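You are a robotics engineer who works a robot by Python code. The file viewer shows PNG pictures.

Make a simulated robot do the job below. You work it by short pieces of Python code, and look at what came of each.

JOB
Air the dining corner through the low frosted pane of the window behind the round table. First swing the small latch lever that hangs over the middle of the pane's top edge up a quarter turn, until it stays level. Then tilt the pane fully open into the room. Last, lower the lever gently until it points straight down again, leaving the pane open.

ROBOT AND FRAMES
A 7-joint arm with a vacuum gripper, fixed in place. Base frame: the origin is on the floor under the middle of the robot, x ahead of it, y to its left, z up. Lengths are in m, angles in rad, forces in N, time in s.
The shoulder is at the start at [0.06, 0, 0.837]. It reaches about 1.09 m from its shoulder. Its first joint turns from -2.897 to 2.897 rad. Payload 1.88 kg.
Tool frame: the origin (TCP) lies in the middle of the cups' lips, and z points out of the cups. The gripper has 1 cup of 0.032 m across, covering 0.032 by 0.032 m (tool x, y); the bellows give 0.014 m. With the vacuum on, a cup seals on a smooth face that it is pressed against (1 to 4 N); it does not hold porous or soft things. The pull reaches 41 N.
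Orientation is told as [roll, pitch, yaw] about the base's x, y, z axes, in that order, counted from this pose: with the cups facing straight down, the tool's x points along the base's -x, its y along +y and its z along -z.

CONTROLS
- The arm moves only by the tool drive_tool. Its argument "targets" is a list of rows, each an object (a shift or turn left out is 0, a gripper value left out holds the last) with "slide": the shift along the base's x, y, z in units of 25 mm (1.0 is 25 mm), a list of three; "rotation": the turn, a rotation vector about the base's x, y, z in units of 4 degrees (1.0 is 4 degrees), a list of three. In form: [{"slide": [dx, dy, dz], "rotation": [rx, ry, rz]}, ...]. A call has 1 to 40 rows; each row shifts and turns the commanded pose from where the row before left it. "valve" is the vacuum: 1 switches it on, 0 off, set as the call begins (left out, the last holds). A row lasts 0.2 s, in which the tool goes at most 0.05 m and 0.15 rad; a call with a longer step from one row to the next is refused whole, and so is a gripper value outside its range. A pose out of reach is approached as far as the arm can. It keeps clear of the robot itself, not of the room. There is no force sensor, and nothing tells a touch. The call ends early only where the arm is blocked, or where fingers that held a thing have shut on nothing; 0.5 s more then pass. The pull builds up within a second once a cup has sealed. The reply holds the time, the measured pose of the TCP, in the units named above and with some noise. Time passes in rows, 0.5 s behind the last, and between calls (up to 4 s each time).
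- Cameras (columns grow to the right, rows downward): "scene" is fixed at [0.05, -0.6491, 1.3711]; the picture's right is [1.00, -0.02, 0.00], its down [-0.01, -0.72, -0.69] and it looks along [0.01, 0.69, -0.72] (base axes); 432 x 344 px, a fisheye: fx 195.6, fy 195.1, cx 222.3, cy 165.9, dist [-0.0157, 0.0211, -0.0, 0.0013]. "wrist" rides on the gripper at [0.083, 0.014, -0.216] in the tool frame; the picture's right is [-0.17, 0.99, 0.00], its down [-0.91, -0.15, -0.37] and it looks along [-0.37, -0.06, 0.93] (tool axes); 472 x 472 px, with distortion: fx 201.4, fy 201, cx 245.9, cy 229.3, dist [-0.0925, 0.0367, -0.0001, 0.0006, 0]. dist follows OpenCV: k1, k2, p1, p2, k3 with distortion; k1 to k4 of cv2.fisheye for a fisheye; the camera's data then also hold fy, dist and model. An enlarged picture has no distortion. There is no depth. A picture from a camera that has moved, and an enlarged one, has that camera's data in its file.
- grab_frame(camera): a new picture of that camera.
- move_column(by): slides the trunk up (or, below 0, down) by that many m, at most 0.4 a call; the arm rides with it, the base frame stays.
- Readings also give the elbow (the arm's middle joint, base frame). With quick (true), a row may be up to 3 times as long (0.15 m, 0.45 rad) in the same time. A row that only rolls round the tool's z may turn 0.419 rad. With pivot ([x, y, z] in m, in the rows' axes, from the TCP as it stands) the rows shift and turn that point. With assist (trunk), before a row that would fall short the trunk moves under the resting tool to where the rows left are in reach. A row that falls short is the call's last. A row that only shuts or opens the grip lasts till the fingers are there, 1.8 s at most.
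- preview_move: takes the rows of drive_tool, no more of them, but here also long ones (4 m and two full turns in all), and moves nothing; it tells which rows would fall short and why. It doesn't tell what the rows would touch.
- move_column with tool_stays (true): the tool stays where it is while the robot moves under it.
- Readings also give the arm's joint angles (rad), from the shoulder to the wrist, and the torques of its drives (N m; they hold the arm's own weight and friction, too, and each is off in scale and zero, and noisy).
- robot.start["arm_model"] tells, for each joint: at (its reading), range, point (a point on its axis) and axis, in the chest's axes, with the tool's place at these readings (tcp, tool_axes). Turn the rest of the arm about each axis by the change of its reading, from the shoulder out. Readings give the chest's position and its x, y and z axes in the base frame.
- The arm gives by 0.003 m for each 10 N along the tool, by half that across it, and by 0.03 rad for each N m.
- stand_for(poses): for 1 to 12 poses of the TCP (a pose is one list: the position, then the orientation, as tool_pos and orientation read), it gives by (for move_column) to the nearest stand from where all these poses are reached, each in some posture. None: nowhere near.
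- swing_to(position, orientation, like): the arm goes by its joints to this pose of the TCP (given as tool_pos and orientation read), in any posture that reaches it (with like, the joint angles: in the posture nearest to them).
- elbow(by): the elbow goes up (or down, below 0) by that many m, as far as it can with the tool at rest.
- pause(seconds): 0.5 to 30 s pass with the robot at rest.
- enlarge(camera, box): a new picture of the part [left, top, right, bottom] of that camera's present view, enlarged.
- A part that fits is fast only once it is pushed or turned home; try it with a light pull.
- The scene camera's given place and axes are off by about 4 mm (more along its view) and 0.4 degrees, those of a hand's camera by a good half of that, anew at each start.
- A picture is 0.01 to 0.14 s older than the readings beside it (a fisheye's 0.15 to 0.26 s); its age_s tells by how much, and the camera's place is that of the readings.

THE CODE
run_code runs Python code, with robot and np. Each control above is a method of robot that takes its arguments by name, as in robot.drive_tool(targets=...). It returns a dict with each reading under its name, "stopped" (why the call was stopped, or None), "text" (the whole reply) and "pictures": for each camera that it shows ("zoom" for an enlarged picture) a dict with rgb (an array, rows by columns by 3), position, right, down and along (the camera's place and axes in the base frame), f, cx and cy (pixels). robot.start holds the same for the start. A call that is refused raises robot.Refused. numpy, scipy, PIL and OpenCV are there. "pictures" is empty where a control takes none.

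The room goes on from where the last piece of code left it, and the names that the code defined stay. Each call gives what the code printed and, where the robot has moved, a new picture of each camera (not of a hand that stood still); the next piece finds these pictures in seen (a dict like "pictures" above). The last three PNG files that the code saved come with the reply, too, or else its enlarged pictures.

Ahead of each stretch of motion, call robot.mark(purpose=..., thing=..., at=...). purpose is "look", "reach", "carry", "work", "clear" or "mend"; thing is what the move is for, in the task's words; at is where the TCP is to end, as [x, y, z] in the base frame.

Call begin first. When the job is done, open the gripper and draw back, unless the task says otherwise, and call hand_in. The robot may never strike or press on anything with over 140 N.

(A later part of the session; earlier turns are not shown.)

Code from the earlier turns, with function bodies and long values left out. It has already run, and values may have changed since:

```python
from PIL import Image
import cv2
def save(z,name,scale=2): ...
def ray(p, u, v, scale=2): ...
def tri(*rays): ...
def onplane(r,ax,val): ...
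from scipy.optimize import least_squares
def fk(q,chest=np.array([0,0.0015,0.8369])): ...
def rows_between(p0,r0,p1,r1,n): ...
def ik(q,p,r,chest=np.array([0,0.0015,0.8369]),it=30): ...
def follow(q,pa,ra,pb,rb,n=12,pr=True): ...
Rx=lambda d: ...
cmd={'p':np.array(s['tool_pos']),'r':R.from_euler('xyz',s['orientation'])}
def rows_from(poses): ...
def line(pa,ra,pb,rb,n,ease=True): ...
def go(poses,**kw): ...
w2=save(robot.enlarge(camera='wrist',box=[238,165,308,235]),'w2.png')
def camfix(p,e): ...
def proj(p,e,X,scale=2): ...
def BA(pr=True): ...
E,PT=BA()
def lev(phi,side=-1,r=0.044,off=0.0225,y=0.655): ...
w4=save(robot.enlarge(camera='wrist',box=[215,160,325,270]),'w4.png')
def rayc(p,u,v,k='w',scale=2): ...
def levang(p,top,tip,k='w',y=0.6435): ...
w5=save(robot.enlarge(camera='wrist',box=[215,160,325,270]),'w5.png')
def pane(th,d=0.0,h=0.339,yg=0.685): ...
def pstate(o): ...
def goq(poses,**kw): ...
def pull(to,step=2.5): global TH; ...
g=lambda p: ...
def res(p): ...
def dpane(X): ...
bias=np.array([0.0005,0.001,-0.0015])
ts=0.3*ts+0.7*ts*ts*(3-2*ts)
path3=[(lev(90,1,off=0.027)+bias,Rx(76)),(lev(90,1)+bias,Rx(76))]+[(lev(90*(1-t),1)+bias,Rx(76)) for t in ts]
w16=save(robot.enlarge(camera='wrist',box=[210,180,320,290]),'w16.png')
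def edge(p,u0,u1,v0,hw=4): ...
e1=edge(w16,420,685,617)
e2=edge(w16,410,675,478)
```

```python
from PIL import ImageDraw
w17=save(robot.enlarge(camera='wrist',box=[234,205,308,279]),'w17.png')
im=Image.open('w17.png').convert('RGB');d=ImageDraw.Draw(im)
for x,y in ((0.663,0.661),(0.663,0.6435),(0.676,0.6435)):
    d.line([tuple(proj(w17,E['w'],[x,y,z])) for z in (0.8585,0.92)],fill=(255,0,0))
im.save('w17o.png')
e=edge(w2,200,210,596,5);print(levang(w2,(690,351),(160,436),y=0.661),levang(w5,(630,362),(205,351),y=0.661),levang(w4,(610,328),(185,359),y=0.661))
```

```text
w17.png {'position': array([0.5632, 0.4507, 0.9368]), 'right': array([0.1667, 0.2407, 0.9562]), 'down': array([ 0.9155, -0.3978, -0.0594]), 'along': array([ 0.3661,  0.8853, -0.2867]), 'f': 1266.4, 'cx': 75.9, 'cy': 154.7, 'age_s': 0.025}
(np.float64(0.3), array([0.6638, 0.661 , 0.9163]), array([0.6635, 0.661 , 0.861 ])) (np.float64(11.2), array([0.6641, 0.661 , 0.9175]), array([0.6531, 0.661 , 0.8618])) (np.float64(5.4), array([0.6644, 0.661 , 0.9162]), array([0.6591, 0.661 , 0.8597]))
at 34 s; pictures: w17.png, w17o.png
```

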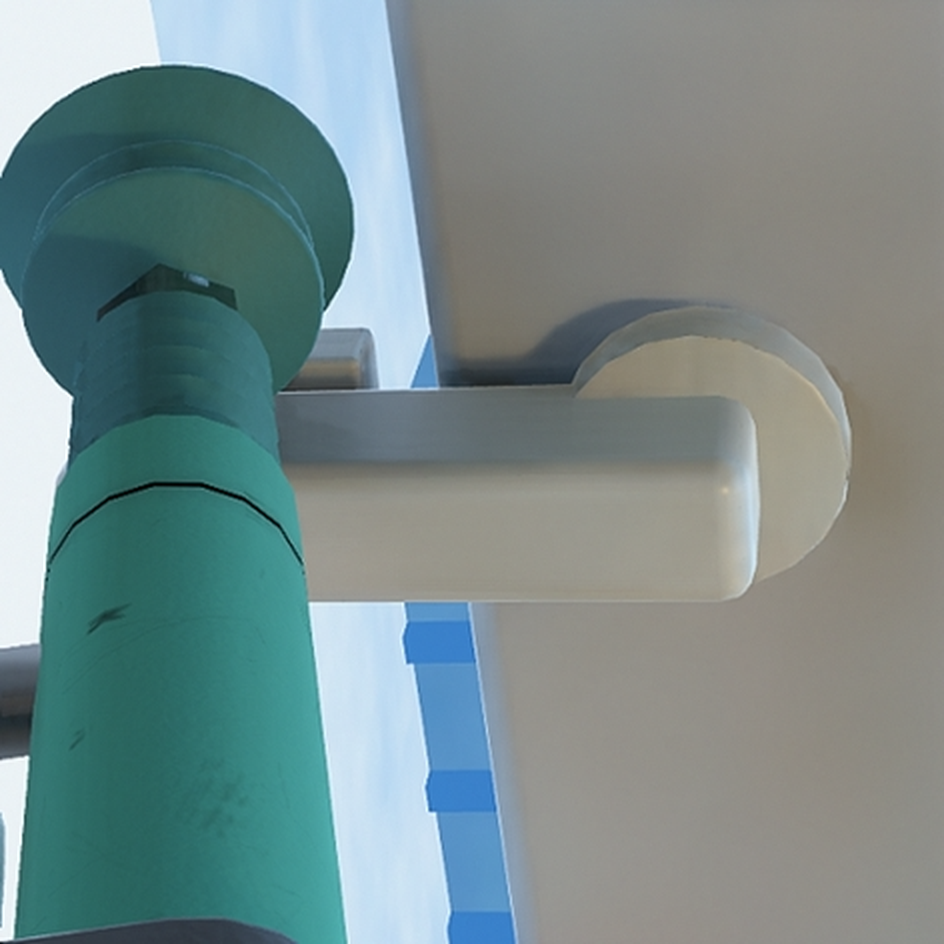

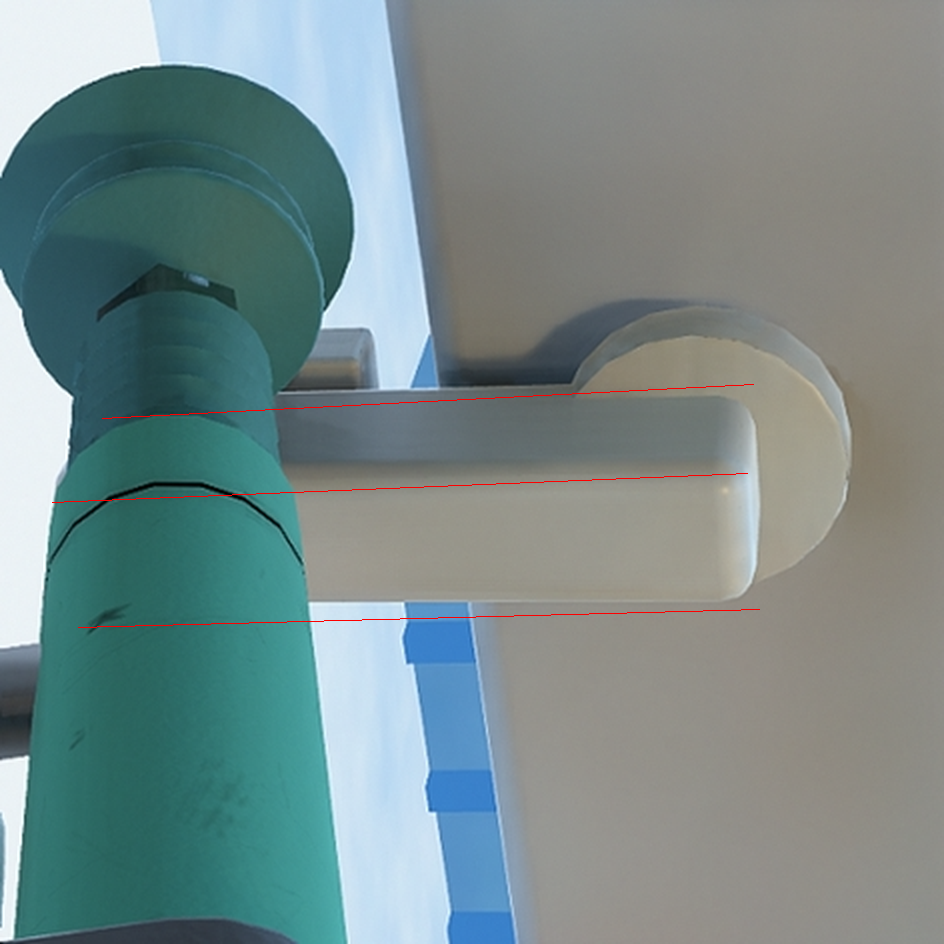

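```python
pe=cmd['p']+[0.0014,0,0]
robot.mark(purpose='work',thing='latch lever',at=pe.tolist())
o=go([(pe,cmd['r'])])
w18=save(robot.enlarge(camera='wrist',box=[234,205,308,279]),'w18.png')
e1=edge(w18,330,700,594,9);print(e1,levang(w18,*e1))
```

```text
time: 34.1
tool_pos: [0.6475, 0.6559, 0.8696]
orientation: [1.326, 0.001, 0.003]
joint angles: [-0.546, 0.661, 0.45, 0.826, 1.201, 1.15, -0.592]
joint torques: [1.1, -37.39, -15.12, -13.91, 0.58, 0.28, 0.08]
elbow: [0.3285, 0.1638, 1.0442]
joints allow a turn about the tool's z of: [3.665, -2.618]
trunk travel left (down, up): [-0.28, 0.31]
chest position: [0.0016, 0.0007, 0.8365]
chest axes: [[1.0, 0.0, -0.0008], [0.0, 1.0, -0.0011], [0.0008, 0.0011, 1.0]]
stopped None cmd [0.6489 0.656  0.8685] [1.326 0.    0.   ]
w18.png {'position': array([0.5652, 0.4505, 0.9372]), 'right': array([0.1683, 0.2409, 0.9558]), 'down': array([ 0.9146, -0.3999, -0.0603]), 'along': array([ 0.3678,  0.8844, -0.2876]), 'f': 1266.4, 'cx': 75.9, 'cy': 154.7, 'age_s': 0.023}
((np.float64(698.5), np.float64(584.6518453902676)), (np.float64(330.5), np.float64(592.7512679733118))) (np.float64(0.5), array([0.6761, 0.6435, 0.9152]), array([0.6758, 0.6435, 0.8829]))
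at 34 s; pictures: scene, wrist, w18.png
```

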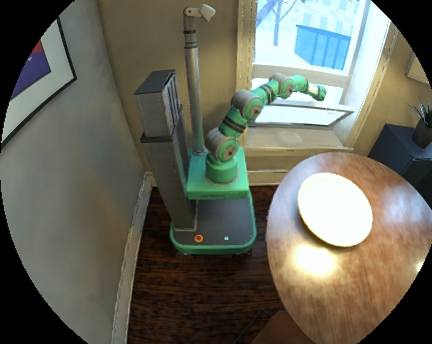

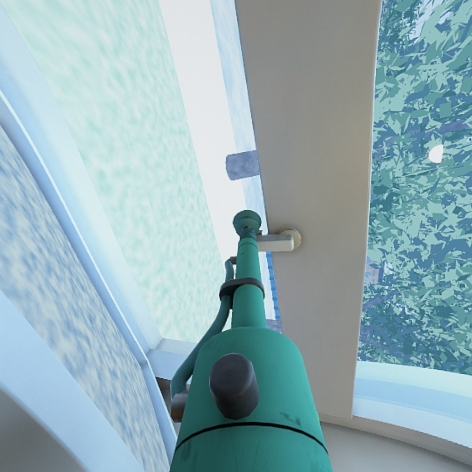

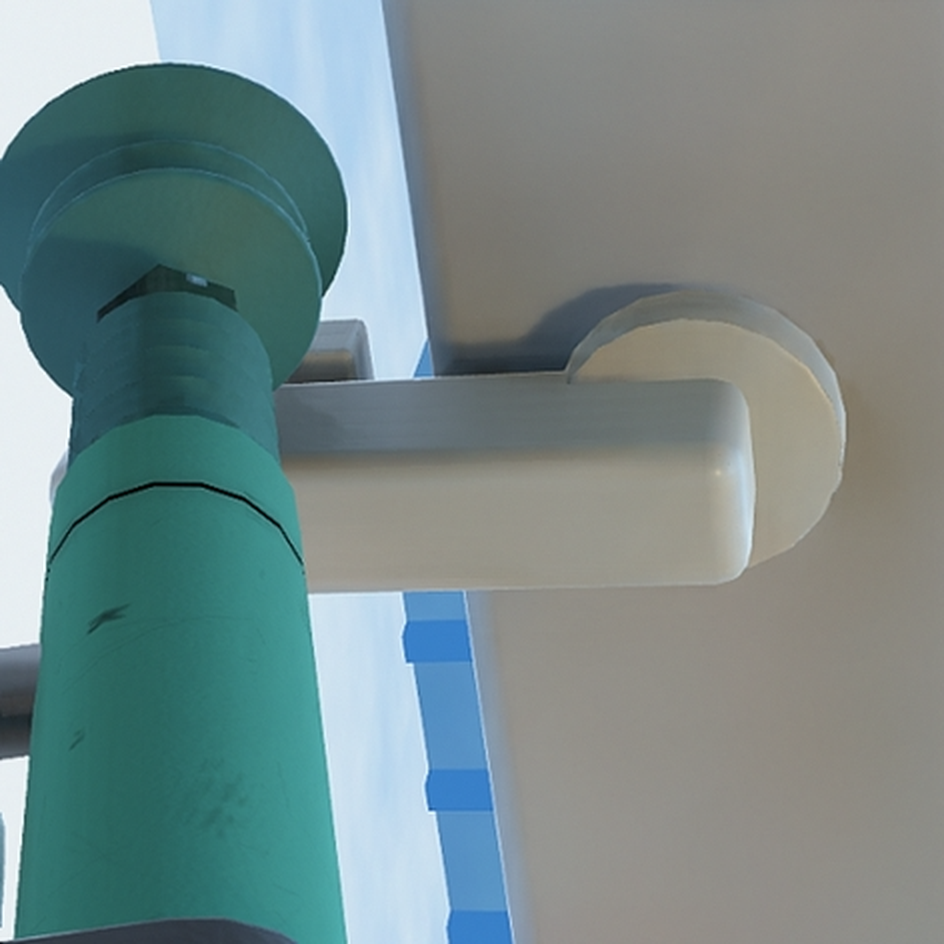

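```python
pe=np.array([0.56,0.42,1.04])
p1=cmd['p']+[-0.005,-0.003,0.001];p2=cmd['p']+[-0.012,-0.018,0.008]
path4=[(p1,Rx(76)),(p2,Rx(76))]+[(p2+(pe-p2)*t,Rx(76-21*t)) for t in (0.1,0.24,0.39,0.54,0.69,0.82,0.92,0.975,1)]
robot.mark(purpose='clear',thing='latch lever',at=pe.tolist())
o=go(path4,valve=0)
s19=save(robot.enlarge(camera='scene',box=[292,68,324,94]),'s19.png')
s20=save(robot.enlarge(camera='scene',box=[245,65,365,160]),'s20.png')
w19=save(robot.enlarge(camera='wrist',box=[200,170,310,280]),'w19.png')
p=robot.enlarge(camera='scene',box=[325,98,360,128])['pictures']['zoom']
col=g(p)[:,20:60].mean(1);d=np.abs(np.diff(col));i=190+d[190:210].argmax();print('pane edge row',(d[i-2:i+3]*np.arange(i-2,i+3)).sum()/d[i-2:i+3].sum())
```

```text
time: 36.8
tool_pos: [0.5576, 0.4174, 1.0403]
orientation: [0.96, 0.002, -0.002]
joint angles: [-0.325, 0.099, 0.342, 1.178, 0.503, 1.518, -0.293]
joint torques: [-0.22, -23.01, -12.33, -13.69, 0.51, 0.33, -0.03]
elbow: [0.1937, 0.0453, 1.1965]
joints allow a turn about the tool's z of: [3.316, -2.618]
trunk travel left (down, up): [-0.28, 0.31]
chest position: [0.0013, 0.0004, 0.8365]
chest axes: [[1.0, 0.0, -0.0005], [0.0, 1.0, -0.0007], [0.0005, 0.0007, 1.0]]
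stopped None cmd [0.56 0.42 1.04] [0.96 0.   0.  ]
s19.png {'position': array([ 0.05  , -0.6491,  1.3711]), 'right': array([ 0.9998, -0.0185,  0.    ]), 'down': array([-0.0134, -0.7219, -0.6919]), 'along': array([ 0.0128,  0.6918, -0.722 ]), 'f': 1611.6, 'cx': -612.9, 'cy': 1037.7, 'age_s': 0.194}
s20.png {'position': array([ 0.05  , -0.6491,  1.3711]), 'right': array([ 0.9998, -0.0185,  0.    ]), 'down': array([-0.0134, -0.7219, -0.6919]), 'along': array([ 0.0128,  0.6918, -0.722 ]), 'f': 481.9, 'cx': -56.3, 'cy': 396.1, 'age_s': 0.194}
w19.png {'position': array([0.4747, 0.2517, 1.1772]), 'right': array([0.1665, 0.5661, 0.8073]), 'down': array([ 0.9133, -0.3971,  0.09  ]), 'along': array([ 0.3716,  0.7223, -0.5833]), 'f': 849.3, 'cx': 196.7, 'cy': 254.7, 'age_s': 0.03}
pane edge row 201.0388652234361
at 37 s; pictures: scene, wrist, s19.png, s20.png, w19.png
```

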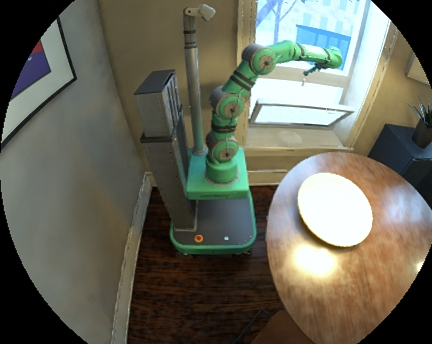

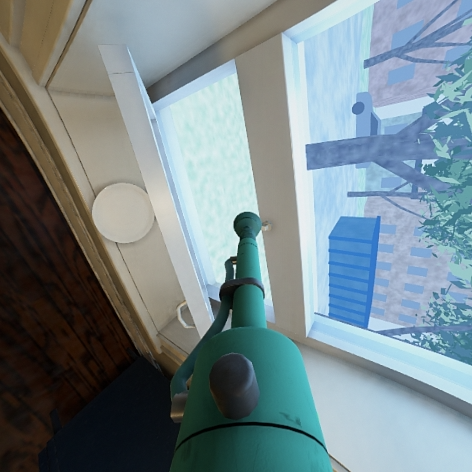

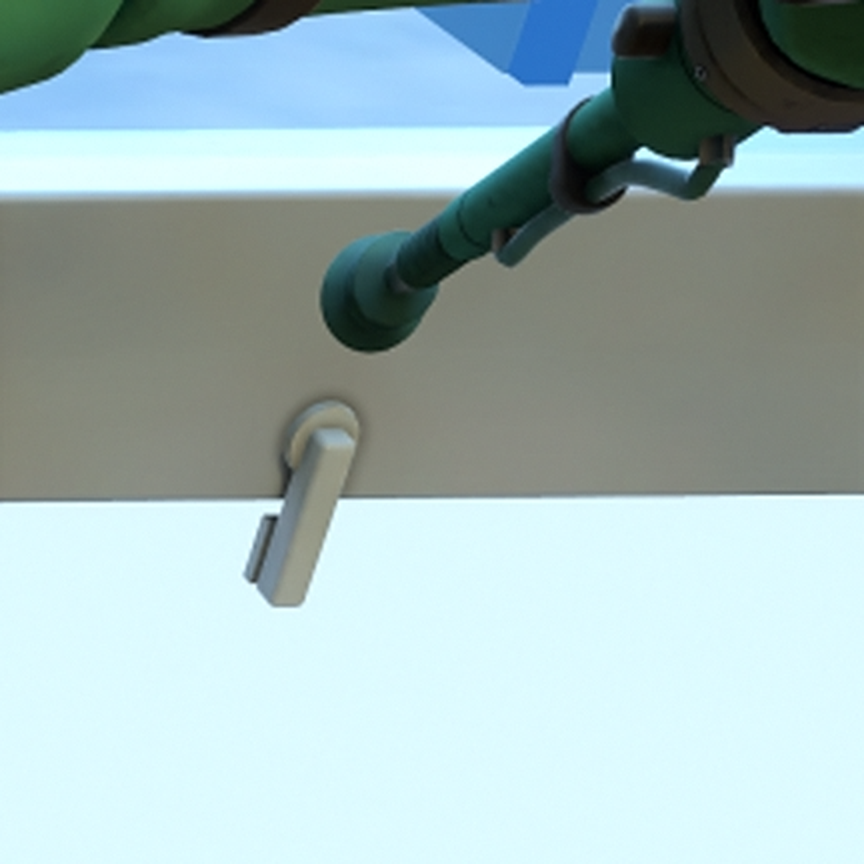

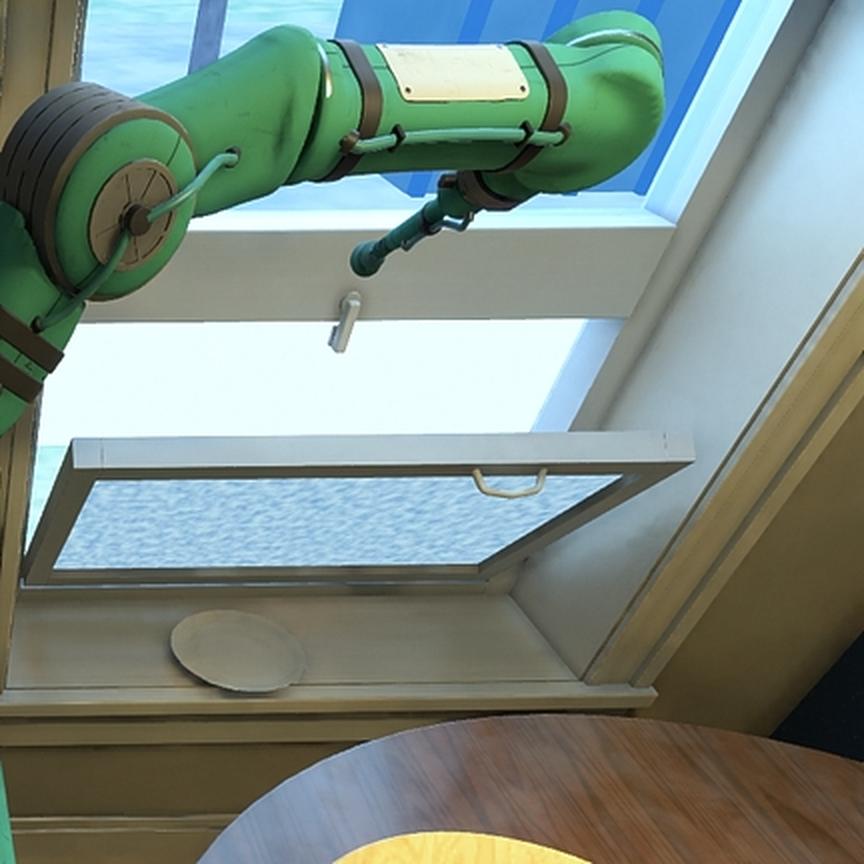

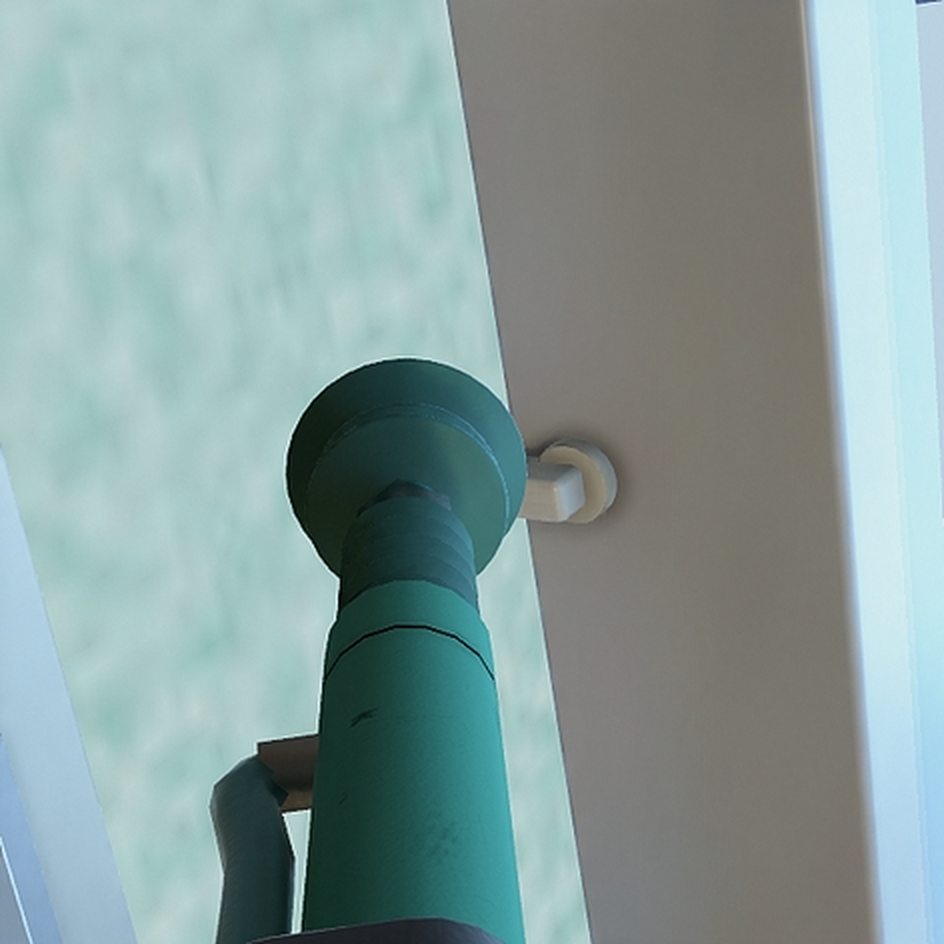

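Request:
hand_in()

```text
Handed in.
```

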